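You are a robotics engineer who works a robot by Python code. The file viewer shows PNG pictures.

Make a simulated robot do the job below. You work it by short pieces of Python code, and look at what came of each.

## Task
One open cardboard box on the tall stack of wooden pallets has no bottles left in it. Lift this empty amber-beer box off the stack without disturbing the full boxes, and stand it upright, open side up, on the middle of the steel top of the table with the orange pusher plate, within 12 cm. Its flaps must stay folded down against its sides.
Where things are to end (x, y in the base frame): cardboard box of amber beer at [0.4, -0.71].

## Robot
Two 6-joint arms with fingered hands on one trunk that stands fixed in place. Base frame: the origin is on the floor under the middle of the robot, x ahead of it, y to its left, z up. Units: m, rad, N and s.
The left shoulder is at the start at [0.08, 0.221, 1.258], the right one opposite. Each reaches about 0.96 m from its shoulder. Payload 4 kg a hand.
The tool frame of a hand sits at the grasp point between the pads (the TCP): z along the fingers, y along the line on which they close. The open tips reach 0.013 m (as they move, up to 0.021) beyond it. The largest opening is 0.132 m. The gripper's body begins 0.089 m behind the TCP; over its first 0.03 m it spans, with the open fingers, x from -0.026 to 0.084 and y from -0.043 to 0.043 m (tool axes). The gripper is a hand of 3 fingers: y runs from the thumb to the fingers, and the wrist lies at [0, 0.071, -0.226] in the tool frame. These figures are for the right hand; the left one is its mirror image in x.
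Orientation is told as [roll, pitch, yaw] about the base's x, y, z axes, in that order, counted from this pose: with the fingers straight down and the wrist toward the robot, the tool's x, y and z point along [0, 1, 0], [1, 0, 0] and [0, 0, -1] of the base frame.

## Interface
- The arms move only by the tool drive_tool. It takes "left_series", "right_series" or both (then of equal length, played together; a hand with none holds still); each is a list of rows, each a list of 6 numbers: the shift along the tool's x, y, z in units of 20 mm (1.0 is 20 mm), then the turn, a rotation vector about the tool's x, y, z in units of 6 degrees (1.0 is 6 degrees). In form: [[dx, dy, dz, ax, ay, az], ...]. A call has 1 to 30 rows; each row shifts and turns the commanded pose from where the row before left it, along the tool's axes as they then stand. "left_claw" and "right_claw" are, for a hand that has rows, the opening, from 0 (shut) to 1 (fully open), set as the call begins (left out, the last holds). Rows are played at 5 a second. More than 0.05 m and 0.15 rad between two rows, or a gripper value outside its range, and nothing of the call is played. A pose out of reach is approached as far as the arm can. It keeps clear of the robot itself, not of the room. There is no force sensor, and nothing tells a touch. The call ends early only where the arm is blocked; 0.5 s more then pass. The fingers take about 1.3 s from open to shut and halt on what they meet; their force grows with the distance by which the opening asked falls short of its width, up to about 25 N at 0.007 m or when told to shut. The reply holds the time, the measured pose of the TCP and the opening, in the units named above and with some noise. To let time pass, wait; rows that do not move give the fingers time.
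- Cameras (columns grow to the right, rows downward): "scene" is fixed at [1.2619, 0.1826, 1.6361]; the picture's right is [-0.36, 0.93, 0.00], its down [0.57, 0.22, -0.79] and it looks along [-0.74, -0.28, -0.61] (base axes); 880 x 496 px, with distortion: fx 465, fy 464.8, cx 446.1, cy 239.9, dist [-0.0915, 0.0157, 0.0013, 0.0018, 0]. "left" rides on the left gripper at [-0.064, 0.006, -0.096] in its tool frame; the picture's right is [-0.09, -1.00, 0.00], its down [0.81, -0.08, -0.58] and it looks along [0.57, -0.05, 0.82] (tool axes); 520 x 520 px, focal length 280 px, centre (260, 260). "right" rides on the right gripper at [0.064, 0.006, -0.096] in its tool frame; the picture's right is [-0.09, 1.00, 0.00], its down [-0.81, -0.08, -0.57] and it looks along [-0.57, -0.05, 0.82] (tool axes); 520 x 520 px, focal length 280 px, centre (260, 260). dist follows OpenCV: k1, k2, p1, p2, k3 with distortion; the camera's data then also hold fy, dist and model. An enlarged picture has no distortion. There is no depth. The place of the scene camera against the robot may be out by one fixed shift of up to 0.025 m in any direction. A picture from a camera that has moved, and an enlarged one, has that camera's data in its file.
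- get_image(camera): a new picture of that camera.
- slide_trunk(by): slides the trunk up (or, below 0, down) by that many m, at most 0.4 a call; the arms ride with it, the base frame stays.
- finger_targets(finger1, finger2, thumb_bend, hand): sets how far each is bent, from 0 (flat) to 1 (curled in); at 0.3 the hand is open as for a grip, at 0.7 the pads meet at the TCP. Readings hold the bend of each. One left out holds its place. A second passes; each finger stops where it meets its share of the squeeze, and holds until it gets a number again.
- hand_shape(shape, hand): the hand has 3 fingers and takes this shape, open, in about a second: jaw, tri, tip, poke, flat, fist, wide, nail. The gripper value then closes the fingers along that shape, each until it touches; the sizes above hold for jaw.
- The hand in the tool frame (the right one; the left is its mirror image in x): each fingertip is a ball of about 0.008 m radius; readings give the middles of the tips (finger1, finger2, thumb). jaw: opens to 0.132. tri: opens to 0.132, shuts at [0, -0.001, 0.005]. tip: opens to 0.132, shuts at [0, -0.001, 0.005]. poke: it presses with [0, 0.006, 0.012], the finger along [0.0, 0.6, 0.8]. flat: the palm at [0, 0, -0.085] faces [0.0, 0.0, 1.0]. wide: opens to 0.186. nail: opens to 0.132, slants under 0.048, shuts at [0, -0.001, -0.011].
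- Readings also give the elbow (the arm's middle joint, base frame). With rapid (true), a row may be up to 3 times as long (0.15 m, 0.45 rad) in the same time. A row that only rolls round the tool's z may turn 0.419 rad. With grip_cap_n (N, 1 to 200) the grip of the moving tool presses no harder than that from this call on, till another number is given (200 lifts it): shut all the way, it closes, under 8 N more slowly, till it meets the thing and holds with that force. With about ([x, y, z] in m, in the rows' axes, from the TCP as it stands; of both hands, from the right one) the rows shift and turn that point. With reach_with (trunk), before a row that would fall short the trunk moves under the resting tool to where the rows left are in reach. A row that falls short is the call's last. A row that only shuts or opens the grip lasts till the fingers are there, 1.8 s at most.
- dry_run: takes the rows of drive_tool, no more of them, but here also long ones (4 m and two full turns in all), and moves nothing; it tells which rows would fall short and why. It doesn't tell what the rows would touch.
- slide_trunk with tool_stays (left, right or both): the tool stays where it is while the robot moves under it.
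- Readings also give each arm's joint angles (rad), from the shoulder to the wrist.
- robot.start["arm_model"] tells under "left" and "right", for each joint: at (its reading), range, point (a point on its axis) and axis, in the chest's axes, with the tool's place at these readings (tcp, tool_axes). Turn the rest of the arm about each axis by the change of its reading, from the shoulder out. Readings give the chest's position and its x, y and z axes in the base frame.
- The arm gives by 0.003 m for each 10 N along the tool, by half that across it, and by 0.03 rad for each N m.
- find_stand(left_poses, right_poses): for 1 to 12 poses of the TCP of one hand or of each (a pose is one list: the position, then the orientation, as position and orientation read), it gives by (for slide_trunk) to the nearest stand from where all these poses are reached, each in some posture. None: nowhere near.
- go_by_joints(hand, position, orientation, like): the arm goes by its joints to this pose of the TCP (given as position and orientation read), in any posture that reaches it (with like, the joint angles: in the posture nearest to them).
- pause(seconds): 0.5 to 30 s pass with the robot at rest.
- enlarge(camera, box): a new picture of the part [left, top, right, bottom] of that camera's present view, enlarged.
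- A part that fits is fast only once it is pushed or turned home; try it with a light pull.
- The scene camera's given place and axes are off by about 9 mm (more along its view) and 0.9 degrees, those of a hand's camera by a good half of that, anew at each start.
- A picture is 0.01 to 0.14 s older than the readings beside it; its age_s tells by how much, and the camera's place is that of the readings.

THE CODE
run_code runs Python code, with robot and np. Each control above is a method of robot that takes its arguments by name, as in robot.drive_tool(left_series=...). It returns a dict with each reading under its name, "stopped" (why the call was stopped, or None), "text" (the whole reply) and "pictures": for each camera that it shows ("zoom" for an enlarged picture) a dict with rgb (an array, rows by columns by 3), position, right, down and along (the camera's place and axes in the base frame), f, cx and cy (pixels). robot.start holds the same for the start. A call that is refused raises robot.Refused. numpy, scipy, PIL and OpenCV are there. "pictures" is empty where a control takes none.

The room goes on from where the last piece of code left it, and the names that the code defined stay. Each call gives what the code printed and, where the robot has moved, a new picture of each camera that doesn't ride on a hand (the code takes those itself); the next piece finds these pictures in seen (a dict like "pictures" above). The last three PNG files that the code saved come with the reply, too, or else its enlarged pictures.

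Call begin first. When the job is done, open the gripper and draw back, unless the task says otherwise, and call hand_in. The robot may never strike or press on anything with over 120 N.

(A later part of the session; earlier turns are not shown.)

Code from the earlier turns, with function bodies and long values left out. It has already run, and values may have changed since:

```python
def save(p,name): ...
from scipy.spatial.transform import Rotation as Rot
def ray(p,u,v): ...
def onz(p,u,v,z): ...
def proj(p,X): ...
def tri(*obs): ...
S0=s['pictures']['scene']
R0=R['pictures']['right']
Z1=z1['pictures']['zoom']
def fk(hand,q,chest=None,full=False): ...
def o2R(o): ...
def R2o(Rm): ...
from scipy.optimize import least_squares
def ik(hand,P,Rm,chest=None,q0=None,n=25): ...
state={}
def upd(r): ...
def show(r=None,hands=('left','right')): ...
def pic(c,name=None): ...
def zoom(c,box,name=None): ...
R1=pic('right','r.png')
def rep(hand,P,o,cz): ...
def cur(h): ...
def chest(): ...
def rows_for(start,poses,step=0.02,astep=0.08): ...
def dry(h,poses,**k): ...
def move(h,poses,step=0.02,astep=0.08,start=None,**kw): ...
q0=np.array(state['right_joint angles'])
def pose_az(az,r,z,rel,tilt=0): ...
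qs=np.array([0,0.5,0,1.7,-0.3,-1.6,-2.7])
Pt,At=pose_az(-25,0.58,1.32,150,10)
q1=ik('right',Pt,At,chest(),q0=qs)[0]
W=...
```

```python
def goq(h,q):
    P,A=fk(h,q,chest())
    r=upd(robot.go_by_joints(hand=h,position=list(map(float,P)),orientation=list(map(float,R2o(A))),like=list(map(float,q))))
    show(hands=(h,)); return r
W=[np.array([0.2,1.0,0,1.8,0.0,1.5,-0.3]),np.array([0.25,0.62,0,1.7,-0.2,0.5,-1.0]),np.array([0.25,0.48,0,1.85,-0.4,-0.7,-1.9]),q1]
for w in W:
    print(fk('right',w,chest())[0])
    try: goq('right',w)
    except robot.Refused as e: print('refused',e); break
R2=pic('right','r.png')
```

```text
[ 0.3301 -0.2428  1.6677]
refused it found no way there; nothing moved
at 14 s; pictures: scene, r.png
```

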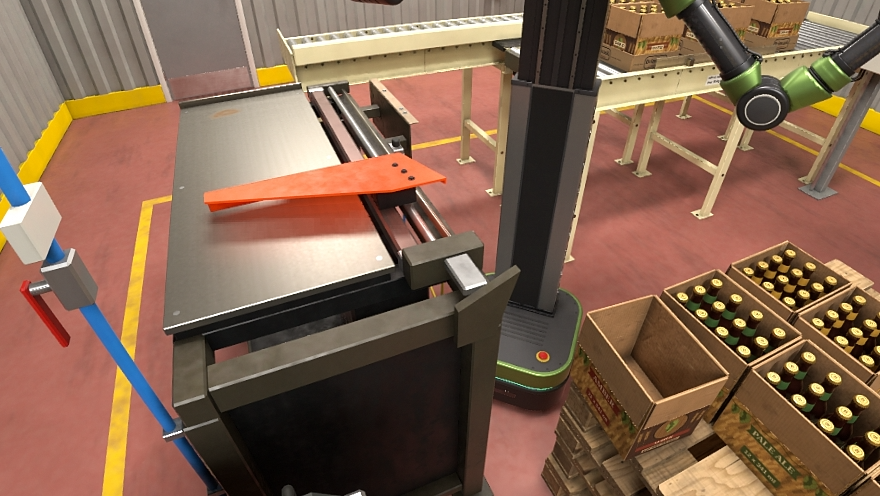

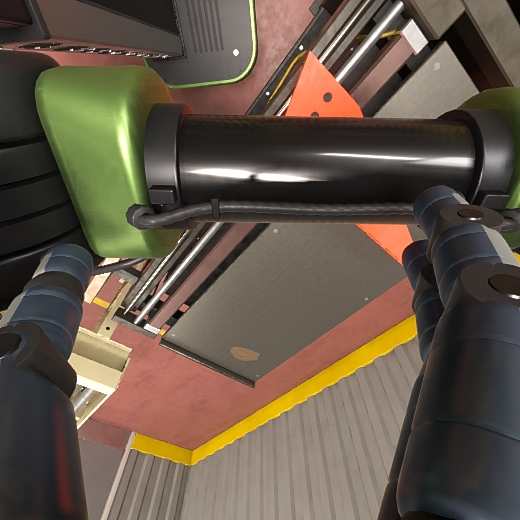

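```python
def jpath(h,qa,qb,n):
    # follow the joint line, anchored on the measured pose
    P0,A0=cur(h); Pm,Am=fk(h,qa,chest())
    out=[]
    for t in np.linspace(0,1,n+1)[1:]:
        P,A=fk(h,qa+(qb-qa)*t,chest()); out.append((P+(P0-Pm)*(1-t),A))
    return out
qn=np.array([0.2,1.05,0,1.7,0.05,1.6,-0.1])
ps=jpath('right',q0,qn,8)
for p in ps: print(p[0],R2o(p[1]))
r=dry('right',ps,step=0.03,astep=0.1)
```

```text
[ 0.2377 -0.2455  1.5968] [ 0.02    0.1507 -0.0088]
[ 0.2429 -0.2474  1.6094] [ 0.0408  0.3042 -0.0163]
[ 0.2516 -0.2499  1.622 ] [ 0.0636  0.4577 -0.0205]
[ 0.2638 -0.253   1.6338] [ 0.0898  0.6109 -0.0202]
[ 0.2795 -0.2571  1.6444] [ 0.1218  0.7638 -0.0134]
[ 0.2986 -0.2621  1.653 ] [0.1639 0.9161 0.004 ]
[ 0.3208 -0.2681  1.659 ] [0.2254 1.0673 0.0412]
[ 0.3458 -0.2751  1.6618] [0.331  1.2159 0.1227]
16 rows
every row is in reach
right fingertips at the last pose, as now bent (base frame): [[0.367, -0.261, 1.592], [0.363, -0.284, 1.589], [0.314, -0.279, 1.731]]
at 14 s; pictures: scene
```

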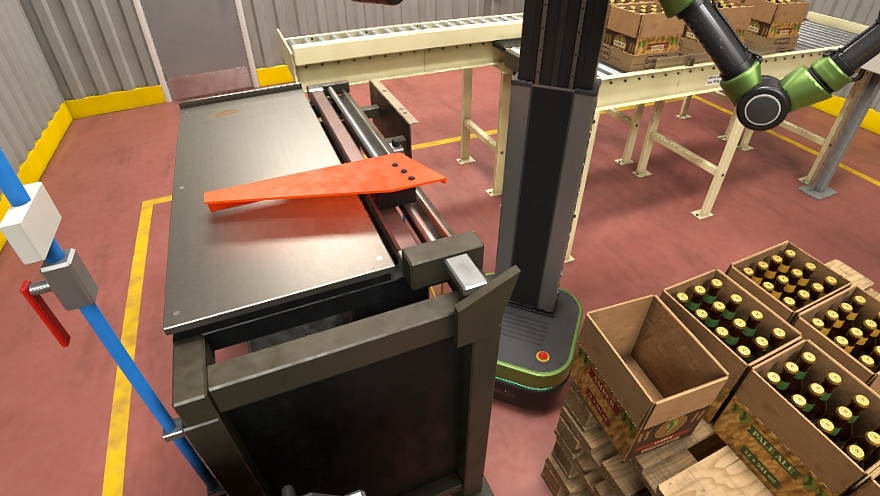

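```python
move('right',ps,step=0.03,astep=0.1)
for w in W[1:]:
    print(fk('right',w,chest())[0])
    try: goq('right',w)
    except robot.Refused as e: print('refused',e); break
R2=pic('right','r.png')
```

```text
t 18.8 stopped None chest [0.0032, 0.001, 1.5188] [-0.774, 0.066]
right [0.3435, -0.2772, 1.6629] [0.341, 1.216, 0.132] w 0.132 q [0.208, 1.051, 0.0, 1.723, 0.058, 1.583, -0.105] elb [0.4182, -0.2911, 1.3644]
[ 0.6469 -0.2571  1.6525]
refused it found no way there; nothing moved
at 19 s; pictures: scene, r.png
```

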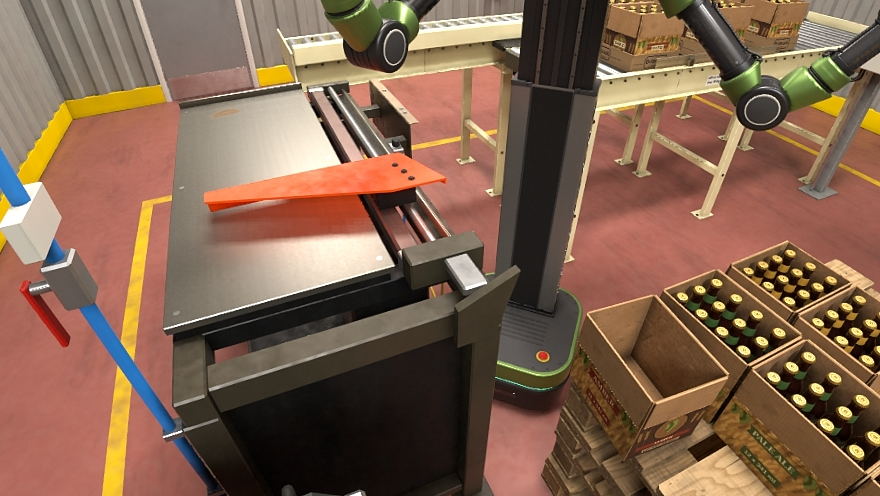

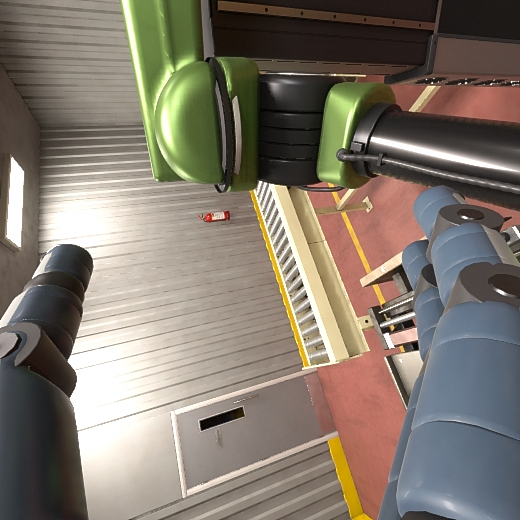

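```python
def jmove(h,qb,n=12,step=0.04,astep=0.13,go=True):
    qa=np.array(state[h+'_joint angles']); ps=jpath(h,qa,np.array(qb,float),n)
    print('path min/max',np.min([p[0] for p in ps],0),np.max([p[0] for p in ps],0))
    r=dry(h,ps,step=step,astep=astep)
    if go and 'every row is in reach' in r['text']:
        move(h,ps,step=step,astep=astep); return True
    return False
ok=jmove('right',[0.25,0.62,0,1.7,0.0,0.6,-1.2],n=24)
if ok: ok=jmove('right',[0.25,0.5,0,1.85,0.0,-0.8,-1.2],n=14)
R2=pic('right','r.png')
```

```text
path min/max [ 0.3469 -0.2739  1.6633] [ 0.6237 -0.2532  1.7187]
24 rows
every row is in reach
right fingertips at the last pose, as now bent (base frame): [[0.62, -0.208, 1.623], [0.597, -0.211, 1.627], [0.641, -0.328, 1.709]]
t 24.2 stopped None chest [0.0032, 0.0009, 1.5188] [-0.774, 0.066]
right [0.6243, -0.2729, 1.6618] [-2.893, 0.605, 1.84] w 0.132 q [0.253, 0.618, 0.0, 1.712, 0.0, 0.595, -1.199] elb [0.3184, -0.2827, 1.2351]
path min/max [ 0.6423 -0.3114  1.4524] [ 0.7805 -0.2774  1.6579]
14 rows
every row is in reach
right fingertips at the last pose, as now bent (base frame): [[0.754, -0.24, 1.465], [0.752, -0.249, 1.488], [0.818, -0.371, 1.433]]
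t 27.7 stopped None chest [0.0029, 0.0011, 1.5188] [-0.774, 0.066]
right [0.78, -0.3085, 1.4529] [-1.809, -0.298, 2.053] w 0.132 q [0.25, 0.497, 0.0, 1.866, 0.0, -0.806, -1.192] elb [0.2817, -0.2729, 1.2062]
at 28 s; pictures: scene, r.png
```

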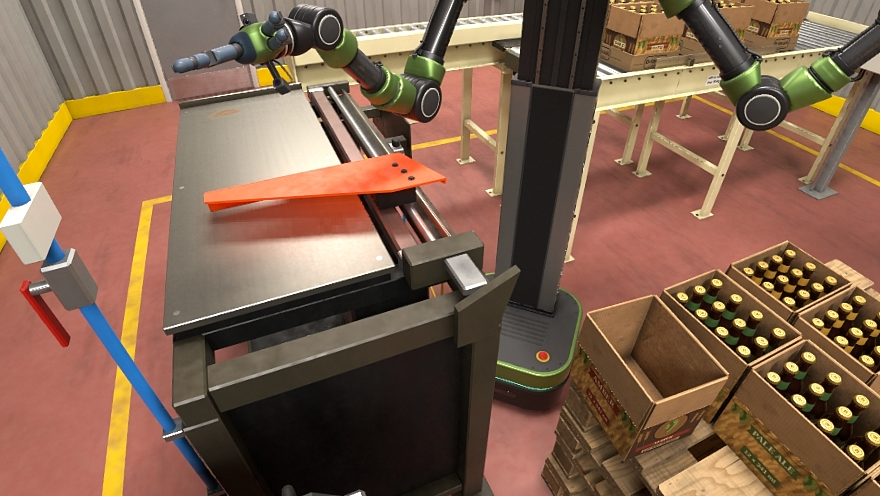

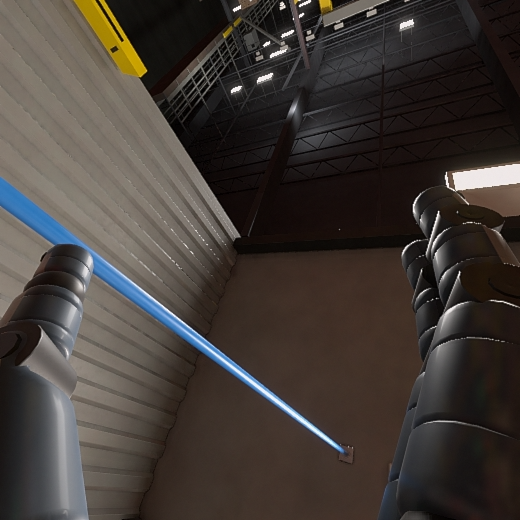

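```python
# pipe: intersect the two vertical planes
def vplane(p,u,v):
    o,d=ray(p,u,v); n=np.array([-d[1],d[0]]); n/=np.linalg.norm(n); return n,n@o[:2]
for a,b in (((S0,140,380),(R2,30,210)),((S0,10,185),(R2,150,305))):
    n1,c1=vplane(*a);n2,c2=vplane(*b); print('pipe',np.linalg.solve(np.array([n1,n2]),[c1,c2]))
ok=jmove('right',q1,n=24)
R3=pic('right','r.png')
```

```text
pipe [ 1.0321 -0.4598]
pipe [ 1.0346 -0.4647]
path min/max [ 0.6058 -0.4661  1.3168] [ 0.7835 -0.3123  1.4433]
24 rows
every row is in reach
right fingertips at the last pose, as now bent (base frame): [[0.556, -0.415, 1.303], [0.575, -0.402, 1.303], [0.649, -0.528, 1.33]]
t 33.0 stopped None chest [0.003, 0.0007, 1.5188] [-0.774, 0.066]
right [0.6076, -0.4686, 1.321] [0.007, 0.177, 2.179] w 0.132 q [0.332, 0.719, 0.0, 1.866, -0.483, -1.791, -2.819] elb [0.3436, -0.3093, 1.2628]
at 33 s; pictures: scene, r.png
```

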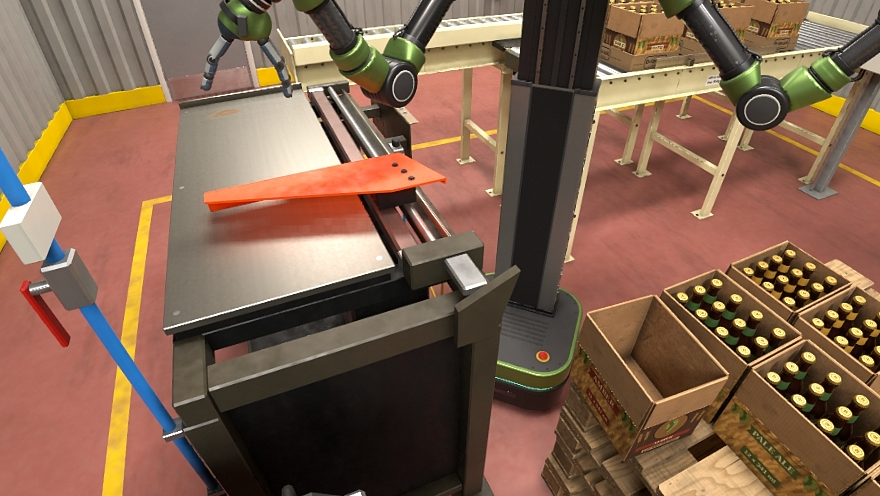

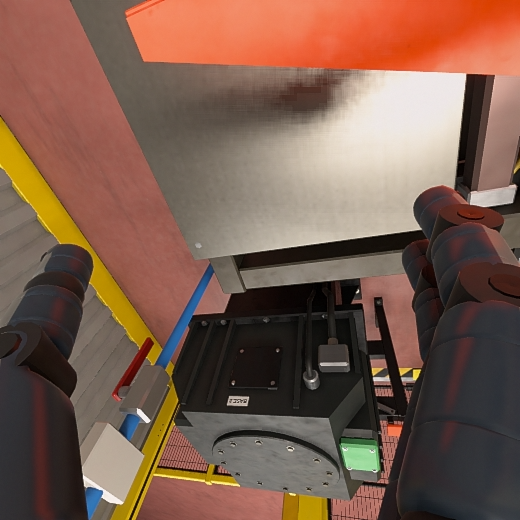

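```python
def arc(az0,az1,r0,r1,z0,z1,rel0,rel1,t0,t1,n=None):
    n=n or max(2,int(abs(az1-az0)/5)+1)
    return [pose_az(az0+(az1-az0)*t,r0+(r1-r0)*t,z0+(z1-z0)*t,rel0+(rel1-rel0)*t,t0+(t1-t0)*t) for t in np.linspace(0,1,n+1)[1:]]
ps=arc(-25,-72,0.58,0.55,1.32,1.31,150,150,10,10)
r=dry('right',ps,step=0.04,astep=0.12)
if 'every row' in r['text']: move('right',ps,step=0.04,astep=0.12)
R4=pic('right','r.png')
Z5=zoom('scene',[140,60,540,360],'z1.png')
```

```text
20 rows
every row is in reach
right fingertips at the last pose, as now bent (base frame): [[0.253, -0.671, 1.291], [0.277, -0.676, 1.291], [0.235, -0.817, 1.318]]
t 38.3 stopped None chest [0.0015, 0.0002, 1.5179] [-0.774, 0.066]
right [0.2491, -0.7454, 1.3089] [-0.001, 0.173, 1.366] w 0.132 q [1.143, 0.642, 0.0, 1.976, -0.485, -1.82, -2.831] elb [0.1868, -0.455, 1.2433]
at 38 s; pictures: scene, r.png, z1.png
```

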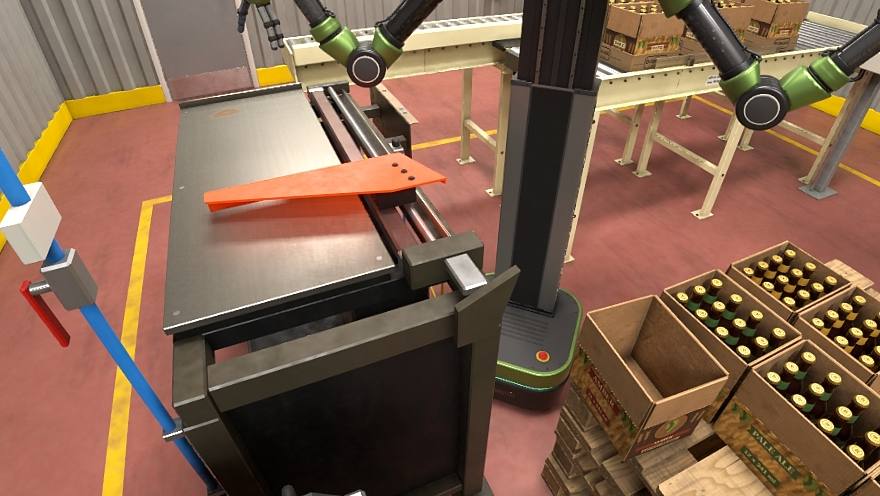

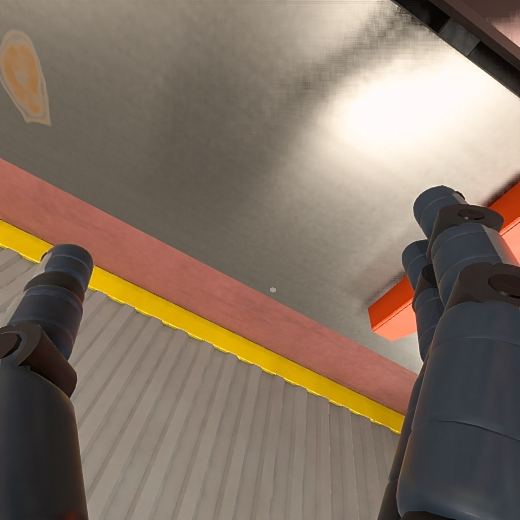

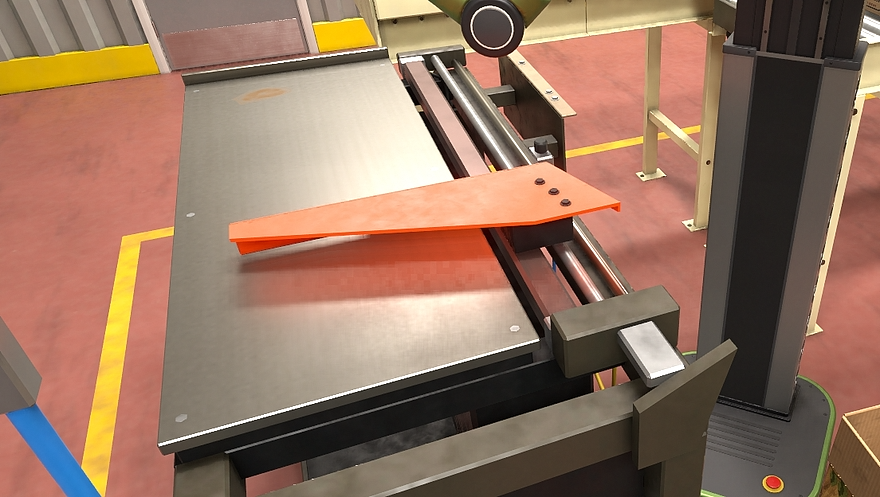

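```python
print('bolt',tri((R4,272,290),(R0,398,368),(R1,366,299)), tri((R4,272,290),(Z5,190,214)))
print('bolt2',tri((R3,198,245),(Z5,181,418)))
print('ptip top',tri((R4,372,331),(R3,125,13)),tri((R4,372,331),(Z5,229,224)),tri((R3,125,13),(Z5,229,224)))
print('ptip2',tri((R4,391,342),(R3,143,62)),tri((R3,143,62),(Z5,230,240)))
print('ptip bottom',tri((R4,368,309),(Z5,242,254)))
r=upd(robot.slide_trunk(by=0.05,tool_stays='right')); show(); 
ps=arc(-72,-10,0.55,0.53,1.31,1.33,150,150,10,10)
r=dry('right',ps,step=0.045,astep=0.12)
if 'every row' in r['text']: move('right',ps,step=0.045,astep=0.12)
R5=pic('right','r.png')
```

```text
bolt (array([ 0.5451, -0.8699,  0.9767]), [0.004119644404353382, 0.0031206247589656566, 0.0011360904049502651]) (array([ 0.5346, -0.8657,  0.9977]), [0.002053492700324949, 0.00205349270032473])
bolt2 (array([ 0.8899, -0.5148,  0.994 ]), [0.00206760444366892, 0.002067604443669149])
ptip top (array([ 0.6124, -0.6925,  1.0443]), [0.0004399978194571374, 0.00043999781945710414]) (array([ 0.6014, -0.6944,  1.0555]), [0.001479573173597361, 0.0014795731735974828]) (array([ 0.6096, -0.6833,  1.0628]), [0.001550744405479707, 0.0015507444054799976])
ptip2 (array([ 0.6454, -0.6627,  1.044 ]), [0.00023011112576536822, 0.00023011112576539923]) (array([ 0.6406, -0.6545,  1.0609]), [8.308642470733477e-05, 8.308642470742481e-05])
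ptip bottom (array([ 0.601 , -0.6934,  1.0018]), [0.00027597905164089564, 0.00027597905164098807])
t 39.8 stopped None chest [0.0021, -0.0001, 1.5717] [-0.824, 0.016]
left [0.1659, 0.9334, 1.519] [-3.134, -1.487, -1.698] w 0.1316 q [1.456, 0.689, 0.0, 1.871, 0.002, -1.604, 0.0] elb [0.112, 0.4888, 1.3063]
right [0.2492, -0.7459, 1.3094] [0.002, 0.173, 1.368] w 0.132 q [1.143, 0.534, 0.0, 1.962, -0.475, -1.712, -2.773] elb [0.1726, -0.4245, 1.2694]
19 rows
every row is in reach
right fingertips at the last pose, as now bent (base frame): [[0.541, -0.275, 1.312], [0.556, -0.256, 1.312], [0.661, -0.36, 1.34]]
t 44.3 stopped None chest [0.0026, 0.0011, 1.5712] [-0.824, 0.016]
right [0.6021, -0.3124, 1.3303] [0.003, 0.179, 2.44] w 0.132 q [0.051, 0.538, 0.0, 2.053, -0.501, -1.796, -2.81] elb [0.3035, -0.2315, 1.2693]
at 44 s; pictures: scene, r.png
```

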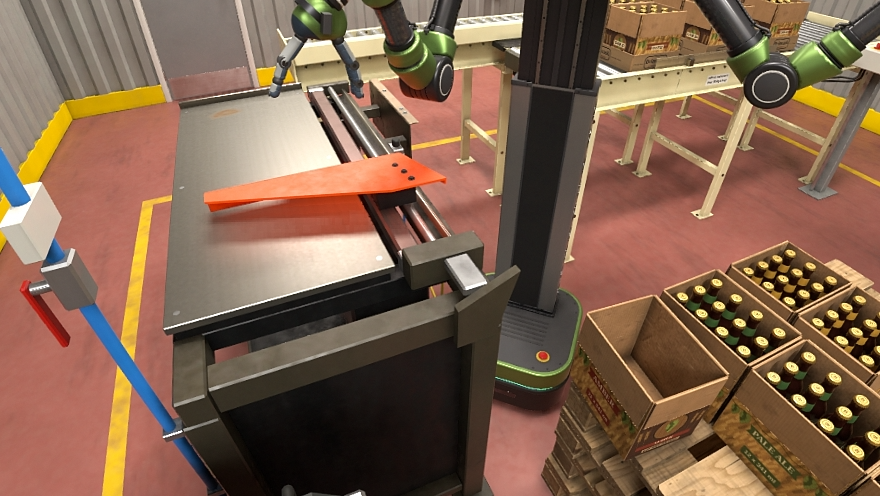

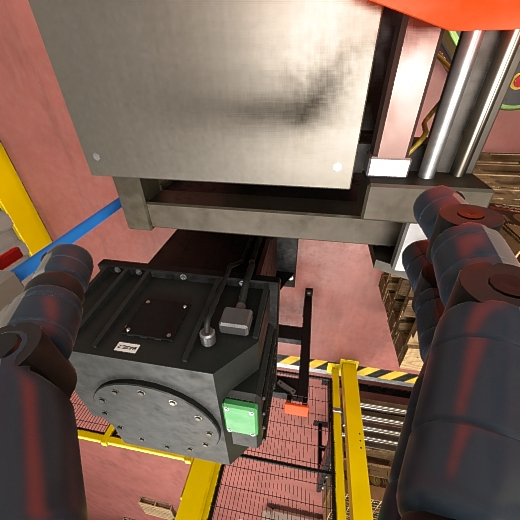

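```python
for nm,a,b in (('label',(238,401),(127,347)),('green',(361,456),(241,416)),('jbox',(334,356),(236,320)),('corner',(191,316),(101,261)),('top corner',(329,415),(214,373)),('bolt',(198,245),(96,157)),('conn',(311,381),(208,338))):
    print(nm,tri((R3,*a),(R5,*b)))
print('bolt3',tri((R5,337,167),(Z5,514,328)),tri((R5,96,157),(Z5,181,418)))
print('block',tri((R5,366,219),(Z5,565,338)))
ps=arc(-10,25,0.53,0.53,1.33,1.33,150,150,10,10)
r=dry('right',ps,step=0.045,astep=0.12)
if 'every row' in r['text']: move('right',ps,step=0.045,astep=0.12)
R6=pic('right','r.png')
```

```text
label (array([ 1.279 , -0.2192,  1.0315]), [0.0017203324457989802, 0.0017203324457988312])
green (array([1.1792, 0.1165, 1.0766]), [0.0002636664389605851, 0.00026366643896038054])
jbox (array([ 1.0757, -0.0464,  0.9088]), [0.004128579615123505, 0.004128579615123147])
corner (array([ 1.4136, -0.4323,  0.7516]), [0.008359017135050596, 0.008359017135050365])
top corner (array([ 1.1142, -0.0375,  1.0553]), [0.003604440003949728, 0.003604440003949844])
bolt (array([ 0.9077, -0.5147,  0.9736]), [0.0022461603139433757, 0.0022461603139434837])
conn (array([ 1.1338, -0.0795,  0.9713]), [0.0010805212364827102, 0.0010805212364824238])
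bolt3 (array([ 0.6083, -0.2248,  0.9985]), [0.003406441769192036, 0.003406441769192071]) (array([ 0.8928, -0.5086,  0.9984]), [0.0028546842559098737, 0.0028546842559099856])
block (array([ 0.6221, -0.1395,  1.0187]), [0.001252544186926419, 0.001252544186926604])
8 rows
every row is in reach
right fingertips at the last pose, as now bent (base frame): [[0.488, -0.002, 1.313], [0.49, 0.021, 1.313], [0.635, -0.003, 1.34]]
t 46.8 stopped None chest [0.0022, 0.0024, 1.5711] [-0.824, 0.016]
right [0.5609, 0.0042, 1.3308] [-0.004, 0.174, 3.056] w 0.132 q [-0.557, 0.541, 0.0, 2.053, -0.487, -1.799, -2.812] elb [0.271, -0.099, 1.2712]
at 47 s; pictures: scene, r.png
```

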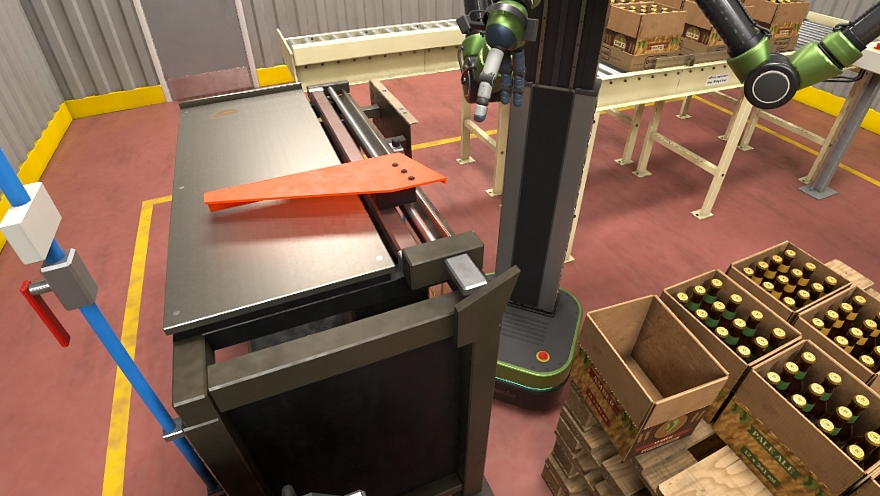

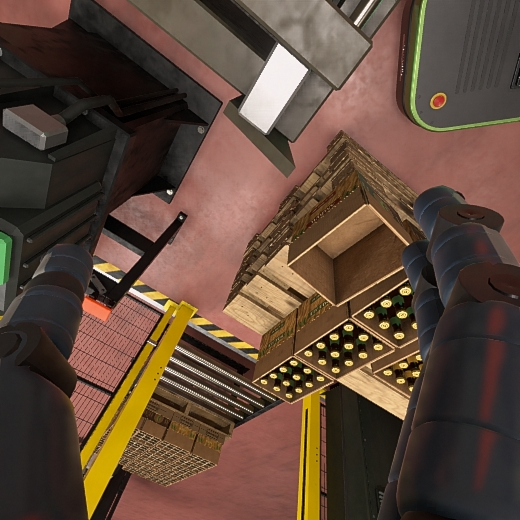

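```python
R6z=zoom('right',[270,165,440,335],'r.png')
Z6=zoom('scene',[570,280,750,470],'z3.png')
print('guard',tri((R6,293,176),(Z5,731,340)),tri((R6,223,113),(Z5,634,403)))
```

```text
guard (array([0.5778, 0.0689, 1.0451]), [0.001489747838673396, 0.0014897478386733329]) (array([ 0.6738, -0.0192,  0.9939]), [0.004696149366027097, 0.004696149366027091])
at 47 s; pictures: r.png, z3.png
```

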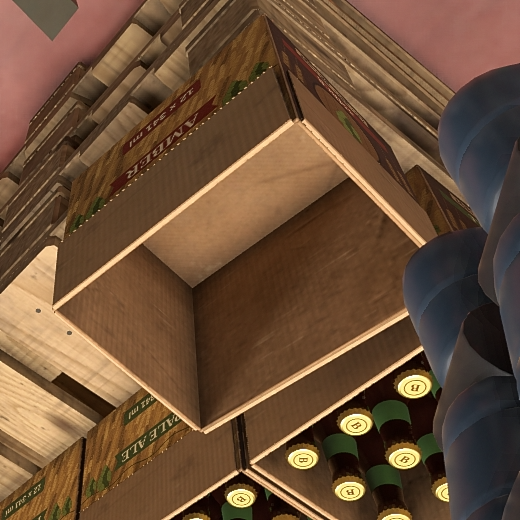

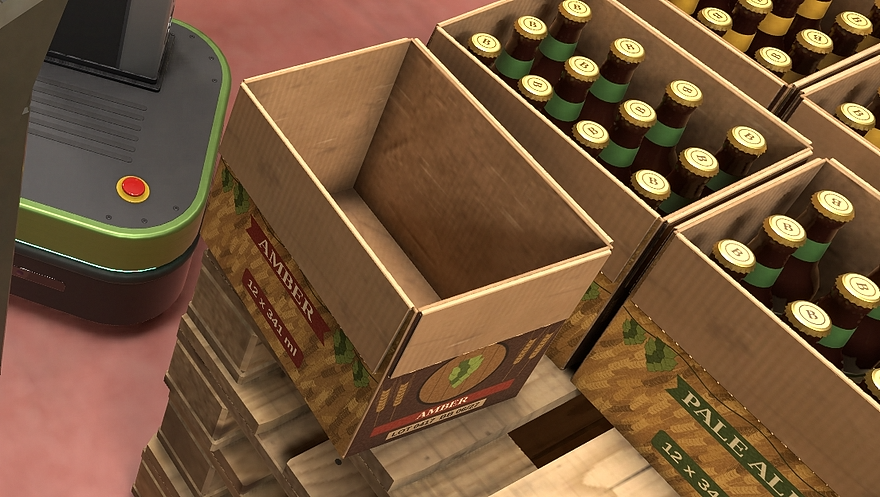

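```python
cA=tri((R6z,298,121),(Z6,243,82)); cB=tri((R6z,54,307),(Z6,417,310)); cC=tri((R6z,203,431),(Z6,610,248))
print(cA,cB,cC)
A_,B_,C_=cA[0],cB[0],cC[0]
print(np.linalg.norm(B_-A_),np.linalg.norm(C_-B_),np.degrees(np.arctan2(*(B_-A_)[[1,0]])),np.degrees(np.arctan2(*(C_-B_)[[1,0]])))
print('D',onz(Z6,417,39,A_[2]))
print('bottom',tri((R6z,262,14),(Z6,200,233)),tri((R6z,71,181),(Z6,344,458)))
ps=arc(25,48,0.53,0.55,1.33,1.25,150,157,10,0)+[(np.array([0.40,0.24,1.10]),o2R(np.radians([0,0,-143])))]
r=dry('right',ps,step=0.04,astep=0.12)
```

```text
(array([0.4489, 0.223 , 0.8384]), [0.0022393719669928673, 0.002239371966992858]) (array([0.6413, 0.3824, 0.832 ]), [0.0028043831968128144, 0.002804383196812711]) (array([0.5204, 0.5327, 0.8295]), [0.001226790127623069, 0.0012267901276230232])
0.249865483553506 0.19290547022801902 39.647507448336675 128.80651053748093
D [0.3272 0.3777 0.8384]
bottom (array([0.4517, 0.2216, 0.6079]), [0.001290580425430705, 0.0012905804254306548]) (array([0.6449, 0.3821, 0.6022]), [0.0015819270864523083, 0.0015819270864521897])
15 rows
every row is in reach
right fingertips at the last pose, as now bent (base frame): [[0.348, 0.185, 1.095], [0.334, 0.204, 1.095], [0.46, 0.284, 1.096]]
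at 47 s; pictures: scene
```

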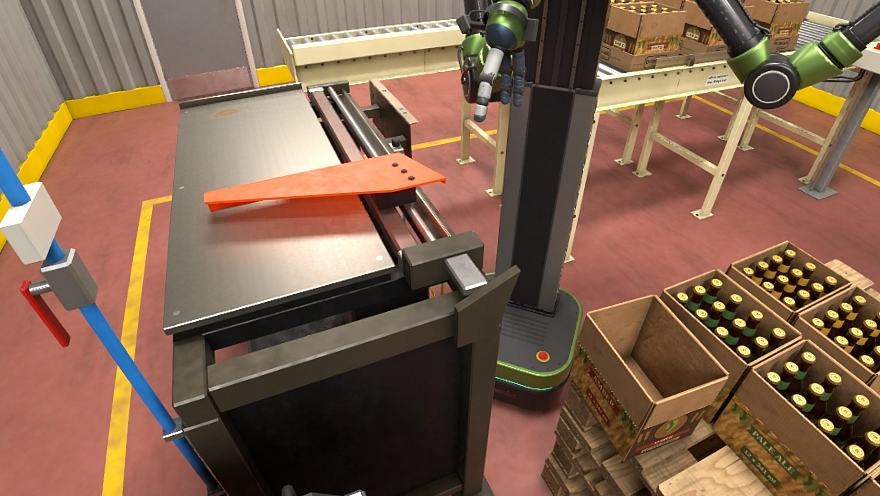

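```python
yawg=39.2-180
Ag=o2R(np.radians([0,0,yawg])); G=np.array([0.388,0.2995,0.835])
ps=arc(25,48,0.53,0.55,1.33,1.25,150,157,10,0)+[(G+[0,0,0.30],Ag)]
r=dry('right',ps,step=0.04,astep=0.12)
if 'every row' in r['text']: move('right',ps,step=0.04,astep=0.12)
R7=pic('right','r.png')
r=upd(robot.slide_trunk(by=-0.18)); show()
R8=pic('right','r2.png')
```

```text
15 rows
every row is in reach
right fingertips at the last pose, as now bent (base frame): [[0.338, 0.242, 1.13], [0.323, 0.261, 1.13], [0.446, 0.346, 1.131]]
t 50.9 stopped None chest [0.0025, 0.0051, 1.5716] [-0.824, 0.016]
right [0.3878, 0.2995, 1.1344] [0.001, 0.005, -2.454] w 0.132 q [-1.082, 0.478, 0.0, 1.513, -0.258, -1.333, -2.772] elb [0.1778, -0.0388, 1.2571]
t 53.6 stopped None chest [0.0033, 0.0037, 1.392] [-0.644, 0.196]
left [0.1644, 0.9362, 1.34] [-3.131, -1.486, -1.696] w 0.1316 q [1.456, 0.686, 0.0, 1.881, 0.003, -1.609, 0.0] elb [0.1096, 0.4862, 1.1236]
right [0.3885, 0.2987, 0.9565] [0.001, 0.005, -2.454] w 0.132 q [-1.08, 0.478, 0.0, 1.511, -0.257, -1.332, -2.773] elb [0.178, -0.0373, 1.0766]
at 54 s; pictures: scene, r.png, r2.png
```

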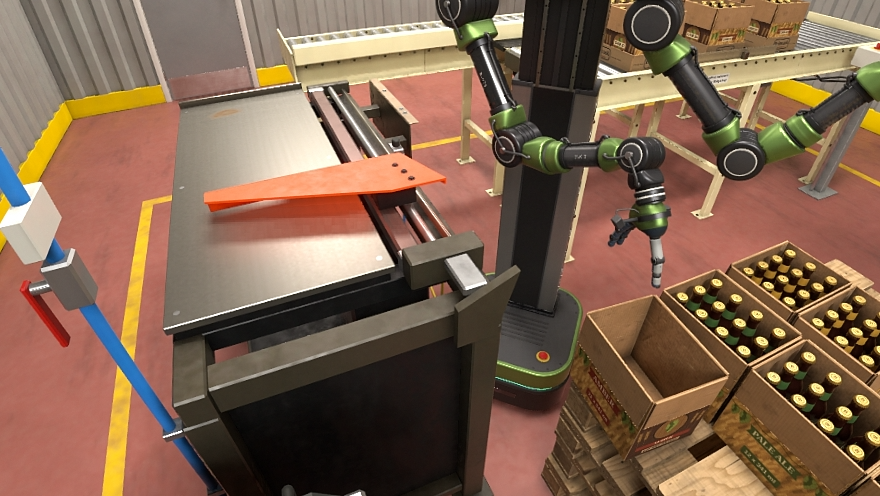

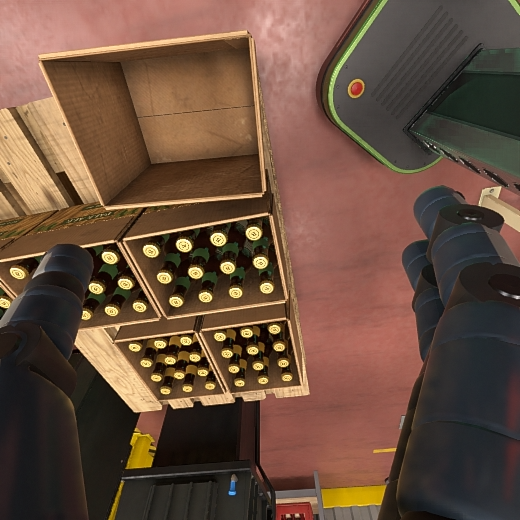

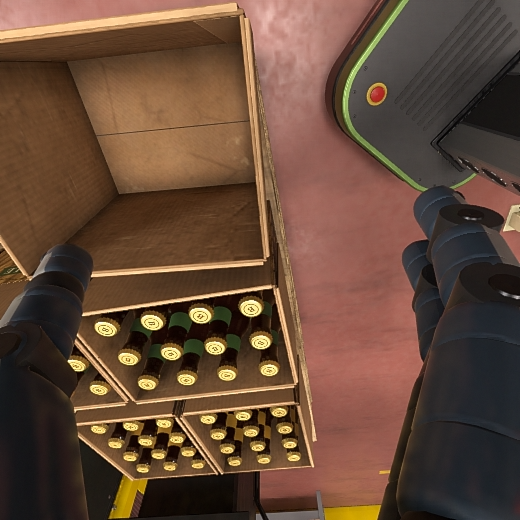

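```python
a=tri((R7,248,35),(R8,241,14),(R6z,298,121)); d=tri((R7,264,194),(R8,265,261)); c=tri((R7,103,205),(R6z,203,431)); b=tri((R7,41,57),(R6z,54,307))
print(a,d,c,b,sep='\n')
for p,qs_ in ((R8,[(241,14),(265,261)]),(R7,[(248,35),(264,194),(103,205),(41,57)])):
    print([onz(p,*q,0.835) for q in qs_])
Zopen=zoom('scene',[590,170,720,320])
r=upd(robot.drive_tool(right_series=[[0]*6]*2,right_claw=0.08)); print(r['right_fingertips'],r['right_bend'],r['right_grip_width'])
R9=pic('right','r.png')
```

```text
(array([0.4492, 0.2321, 0.8168]), [0.00170292984889719, 0.000973497091474014, 0.0025321999834851975])
(array([0.3249, 0.3845, 0.8107]), [0.0010372838651027244, 0.0010372838651027947])
(array([0.5219, 0.5264, 0.836 ]), [0.0015187724840786648, 0.0015187724840786127])
(array([0.6448, 0.3895, 0.8182]), [0.00024210528712643236, 0.0002421052871262982])
[array([0.4482, 0.2332, 0.835 ]), array([0.3358, 0.3711, 0.835 ])]
[array([0.4493, 0.2337, 0.835 ]), array([0.3298, 0.3759, 0.835 ]), array([0.5233, 0.5286, 0.835 ]), array([0.636 , 0.3839, 0.835 ])]
[[0.0117, 0.0118, 0.0054], [-0.0127, 0.0123, 0.0047], [0.0001, -0.0127, 0.0031]] [0.68, 0.68, 0.67] 0.0113
at 56 s; pictures: scene, r.png
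```

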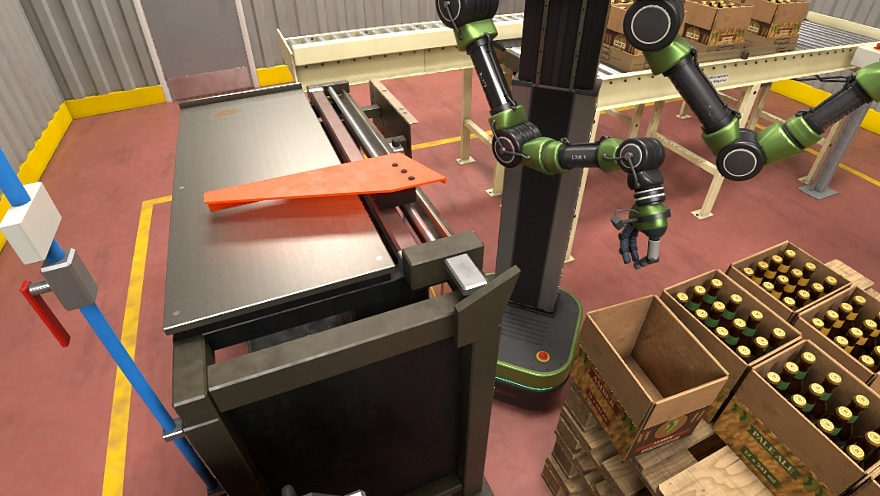

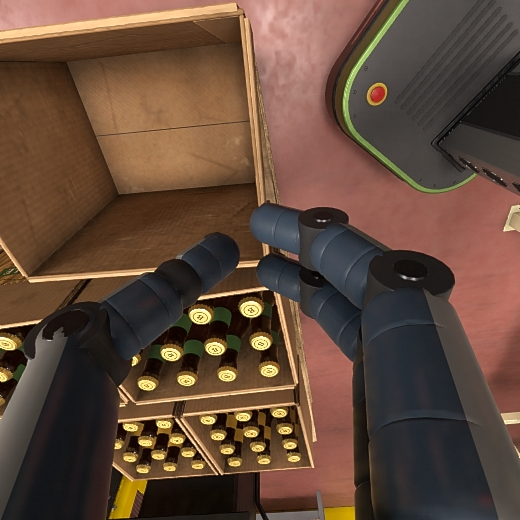

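```python
P,A=cur('right')
tips=np.array(state['right_fingertips'])
print('pred',proj(R9,P+tips@A.T))
def intool(p,u,v,x,P,A):
    o,d=ray(p,u,v); o=A.T@(o-P); d=A.T@d; return o+d*(x-o[0])/d[0]
print('thumb j2',intool(R9,176,268,0.009,P,A),'j1',intool(R9,66,322,0.012,P,A),'inner prox',intool(R9,120,400,0.0,P,A),intool(R9,110,515,0.0,P,A))
print('finger j2',intool(R9,323,217,0.021,P,A),'j1',intool(R9,410,271,0.024,P,A))
# flap length at corner B
for hh in (0.73,0.74,0.75,0.76): print(hh,proj(Z6,np.array([B_[0],B_[1],hh])))
R9z=zoom('right',[170,170,340,340],'r.png')
Zh=zoom('scene',[590,185,700,285],'z.png')
```

```text
pred [[285.221  215.4148]
 [288.6949 264.5047]
 [229.7053 247.1639]]
thumb j2 [ 0.009  -0.0276 -0.0218] j1 [ 0.012  -0.0504 -0.047 ] inner prox [ 0.     -0.0338 -0.0625] [ 0.     -0.0267 -0.0837]
finger j2 [ 0.021   0.0227 -0.0168] j1 [ 0.024   0.0348 -0.0509]
0.73 [[379.5079 380.2695]]
0.74 [[382.6418 373.9165]]
0.75 [[385.8163 367.481 ]]
0.76 [[389.0324 360.9613]]
at 56 s; pictures: r.png, z.png
```

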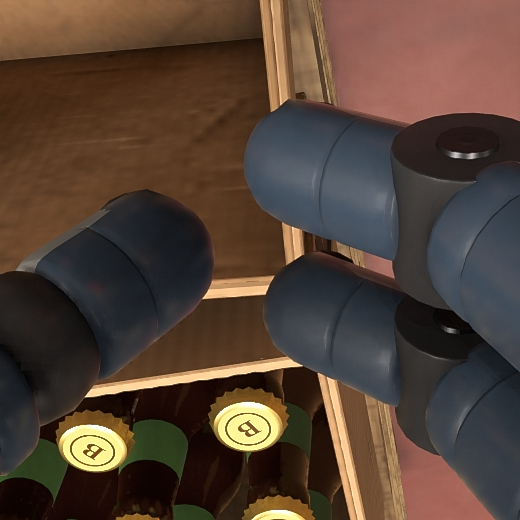

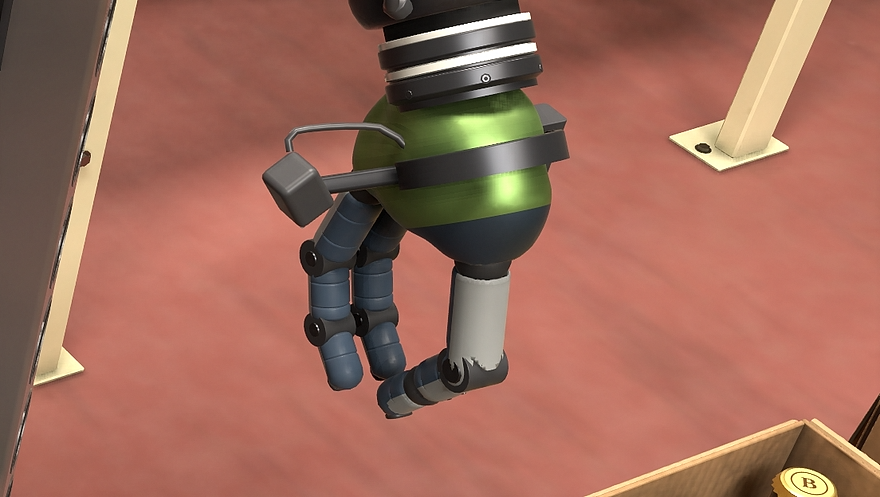

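```python
def gp(P,yaw,tilt): return np.array(P,float), o2R(np.radians([0,0,yaw]))@Rot.from_rotvec([np.radians(tilt),0,0]).as_matrix()
Gx=np.array([0.3875,0.301])
for zz in (0.87,0.765):
    so=ik('right',*gp([*Gx,zz],yawg,18),chest(),q0=state['right_joint angles'])
    print(so, [fk('right',q,chest(),True)[2][3] for q in so])
r=upd(robot.drive_tool(right_series=[[0]*6]*2,right_claw=0.7)); print(r['right_fingertips'])
ps=[gp([*Gx,0.93],yawg,18),gp([*Gx,0.865],yawg,18)]
r=dry('right',ps+[gp([*Gx,0.765],yawg,18)])
if 'every row' in r['text']: move('right',ps,step=0.015,astep=0.06)
R10=pic('right','r.png')
Zh=zoom('scene',[570,220,750,400],'z.png')
```

```text
[array([-1.1347,  0.2599,  0.    ,  1.4868, -0.5101, -0.8527, -2.5352])] [array([ 0.1363, -0.0967,  1.0399])]
[array([-1.1354,  0.289 ,  0.    ,  1.1381, -0.723 , -0.5901, -2.2549])] [array([ 0.1405, -0.0874,  1.044 ])]
[[0.012, 0.0535, 0.0048], [-0.0118, 0.0542, 0.0054], [0.0006, -0.0552, 0.0041]]
13 rows
every row is in reach
right fingertips at the last pose, as now bent (base frame): [[0.355, 0.261, 0.745], [0.339, 0.28, 0.745], [0.427, 0.335, 0.78]]
t 60.6 stopped None chest [0.0015, 0.0034, 1.393] [-0.644, 0.196]
right [0.385, 0.3013, 0.8665] [-0.002, 0.311, -2.459] w 0.092 q [-1.141, 0.26, 0.0, 1.48, -0.52, -0.85, -2.522] elb [0.1382, -0.1, 1.0395]
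at 61 s; pictures: scene, r.png, z.png
```

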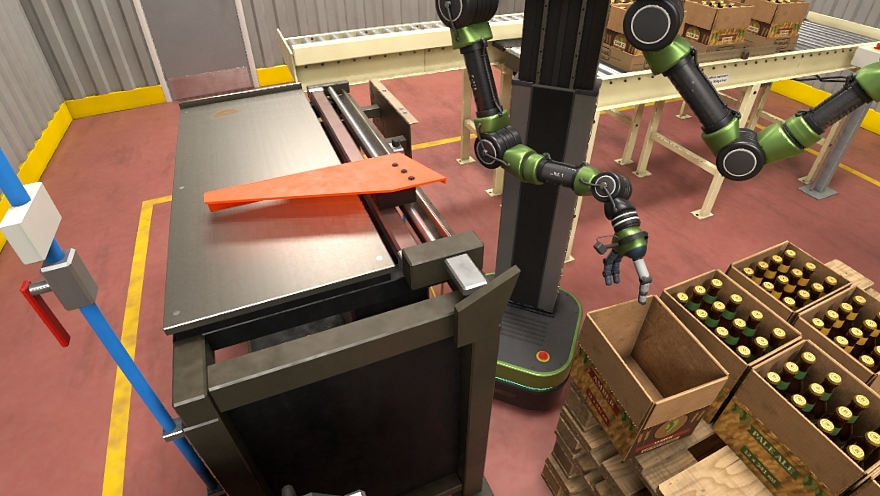

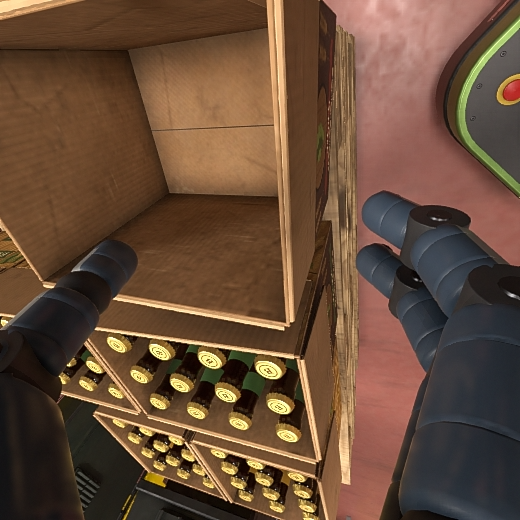

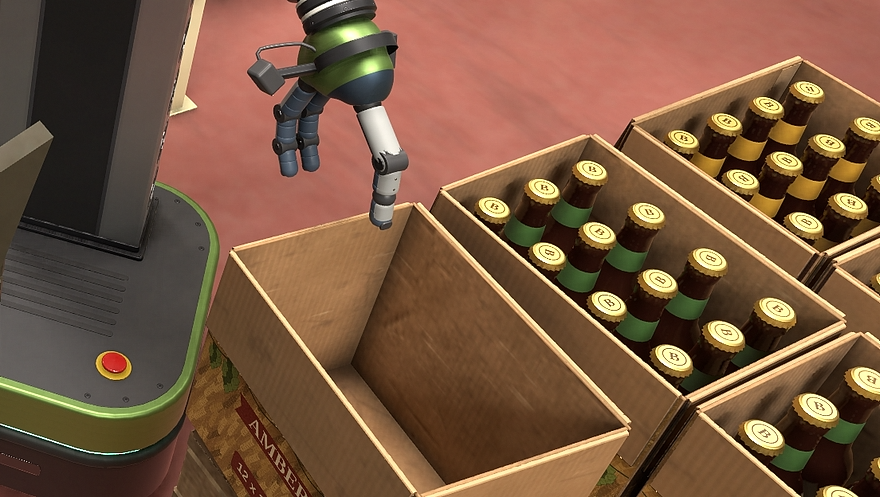

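```python
n=np.array([np.cos(np.radians(39.2)),np.sin(np.radians(39.2)),0]); tt=np.array([-n[1],n[0],0])
d=tri((R10,289,323),(R8,265,261),(R7,264,194)); print(d, d[0]@n)
c=tri((R10,43,286),(R8,29,280),(R7,103,205)); print(c)
for q in ((289,323),(283,160),(277,0)):
    X=onz(R10,*q,0.833); print(X,X@n)
P,A=cur('right'); print('tcp',P@n,P@tt,'A,D',A_@tt,d[0]@tt)
print('pred',proj(R10,P+np.array(state['right_fingertips'])@A.T))
print('pred scene',proj(Zh,P+np.array(state['right_fingertips'])@A.T))
```

```text
(array([0.3252, 0.3836, 0.8127]), [0.0006685258564665191, 0.0013855839344711685, 0.0007586808574281598]) 0.49446239960856936
(array([0.5234, 0.5374, 0.8238]), [0.0022519955014329873, 0.0007406874821885013, 0.002835882564386478])
[0.335 0.362 0.833] 0.4884104582906635
[0.4016 0.2784 0.833 ] 0.48717177084002505
[0.4346 0.237  0.833 ] 0.4865952515935903
tcp 0.4887840570440287 -0.00984050707939831 A,D -0.11095201067213309 0.09173336405430693
pred [[395.3167 210.8616]
 [386.6265 259.0782]
 [136.9875 256.9744]]
pred scene [[286.461  185.6955]
 [308.1295 180.3329]
 [377.0461 234.7228]]
at 61 s; pictures: none, as the robot has not moved
```

```python
def corr(p,x,kind):
    q=dict(p); B=np.array([p['right'],p['down'],p['along']]).T
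    dt,dr=(x[:3],x[3:6]) if kind=='s' else (x[6:9],x[9:12])
    B2=B@Rot.from_rotvec(dr).as_matrix()
    q['position']=np.array(p['position'])+B@dt; q['right'],q['down'],q['along']=B2.T
    return q
tipsw=P+np.array(state['right_fingertips'])@A.T
P9,A9=np.array([0.3885,0.2987,0.9565]),o2R([0.001,0.005,-2.454])
tips9=P9+np.array([[0.0117, 0.0118, 0.0054], [-0.0127, 0.0123, 0.0047], [0.0001, -0.0127, 0.0031]])@A9.T
known=[(Zh,'s',tipsw[0],(290,167)),(Zh,'s',tipsw[1],(311,162)),(Zh,'s',tipsw[2],(381,218)),
 (R10,'h',tipsw[0],(384,213)),(R10,'h',tipsw[1],(375,261)),(R10,'h',tipsw[2],(115,260)),
 (R9,'h',tips9[0],(269,222)),(R9,'h',tips9[1],(273,269)),(R9,'h',tips9[2],(220,251))]
feat={'A':[(Z6,'s',243,82),(R6z,'h',298,121),(R7,'h',248,35),(R8,'h',241,14)],
 'B':[(Z6,'s',417,310),(R6z,'h',54,307),(R7,'h',41,57)],
 'C':[(Z6,'s',610,248),(R6z,'h',203,431),(R7,'h',103,205),(R8,'h',29,280),(R10,'h',43,286)],
 'D':[(Z6,'s',417,39),(R7,'h',264,194),(R8,'h',265,261),(R10,'h',289,323)],
 'Ab':[(Z6,'s',200,233),(R6z,'h',262,14)],'Bb':[(Z6,'s',344,458),(R6z,'h',71,181)],
 'b1':[(Z5,'s',190,214),(R4,'h',272,290),(R0,'h',398,368),(R1,'h',366,299)],
 'b2':[(Z5,'s',181,418),(R3,'h',198,245),(R5,'h',96,157)],
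 'b3':[(Z5,'s',514,328),(R5,'h',337,167),(R1,'h',437,66)],
 'b4':[(Z1,'s',434,169),(R0,'h',281,292),(R1,'h',275,230)],
 'pt':[(Z5,'s',229,224),(R4,'h',372,331),(R3,'h',125,13)],
 'pt2':[(Z5,'s',230,240),(R4,'h',391,342),(R3,'h',143,62)],
 'pback':[(Z1,'s',620,203),(R0,'h',345,38),(R1,'h',309,50)],
 'guard':[(Z5,'s',731,340),(R6,'h',293,176)]}
names=list(feat)
X0=np.concatenate([tri(*[(p,u,v) for p,k,u,v in feat[nm]])[0] for nm in names])
def res(x):
    out=[x[:3]/0.015,x[3:6]/0.016,x[6:9]/0.005,x[9:12]/0.009]
    for p,k,X,uv in known:
        out.append((proj(corr(p,x,k),X)[0]-uv)/(3 if k=='s' else 5))
    for i,nm in enumerate(names):
        for p,k,u,v in feat[nm]:
            out.append((proj(corr(p,x,k),x[12+3*i:15+3*i])[0]-(u,v))/(p['f']*0.004))
    return np.concatenate(out)
sol=least_squares(res,np.r_[np.zeros(12),X0],loss='soft_l1'); xc=sol.x[:12]
print(xc, np.sqrt(np.mean(sol.fun**2)))
F={nm:sol.x[12+3*i:15+3*i] for i,nm in enumerate(names)}
for k,v in F.items(): print(k,v)
print('wall',(F['A']+F['D'])/2,(F['A']+F['D'])@n/2,(F['A']+F['D'])@tt/2,np.degrees(np.arctan2(*(F['B']+F['C']-F['A']-F['D'])[[1,0]])))
```

```text
[ 0.013   0.0045  0.0095 -0.0131 -0.0103 -0.0046  0.0068 -0.0006  0.0043
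  0.0024 -0.0003 -0.0035] 0.5204317270883336
A [0.4441 0.2301 0.8151]
B [0.6392 0.3882 0.8152]
C [0.517  0.5379 0.8175]
D [0.3195 0.3815 0.8075]
Ab [0.4455 0.2284 0.5772]
Bb [0.6428 0.3906 0.5788]
b1 [ 0.5477 -0.8639  0.9752]
b2 [ 0.8983 -0.5073  0.9787]
b3 [ 0.6092 -0.2189  0.9777]
b4 [ 0.2556 -0.5747  0.9726]
pt [ 0.6113 -0.6871  1.0402]
pt2 [ 0.6442 -0.6573  1.0396]
pback [ 0.3384 -0.1698  1.0337]
guard [0.5742 0.0768 1.0251]
wall [0.3818 0.3058 0.8113] 0.48913673597952007 -0.004351106909867726 38.70007512582079
at 61 s; pictures: none, as the robot has not moved
```

```python
yawg=38.8-180
Gx=np.array([0.383,0.3045])
move('right',[gp([*Gx,0.85],yawg,18),gp([*Gx,0.785],yawg,18)],step=0.012,astep=0.06)
R11=pic('right','r.png')
Zh=zoom('scene',[570,230,750,410],'z.png')
```

```text
t 62.7 stopped None chest [0.0015, 0.0035, 1.393] [-0.644, 0.196]
right [0.383, 0.3056, 0.7857] [0.0, 0.31, -2.467] w 0.092 q [-1.148, 0.286, 0.0, 1.204, -0.689, -0.653, -2.293] elb [0.1367, -0.0914, 1.0429]
at 63 s; pictures: scene, r.png, z.png
```

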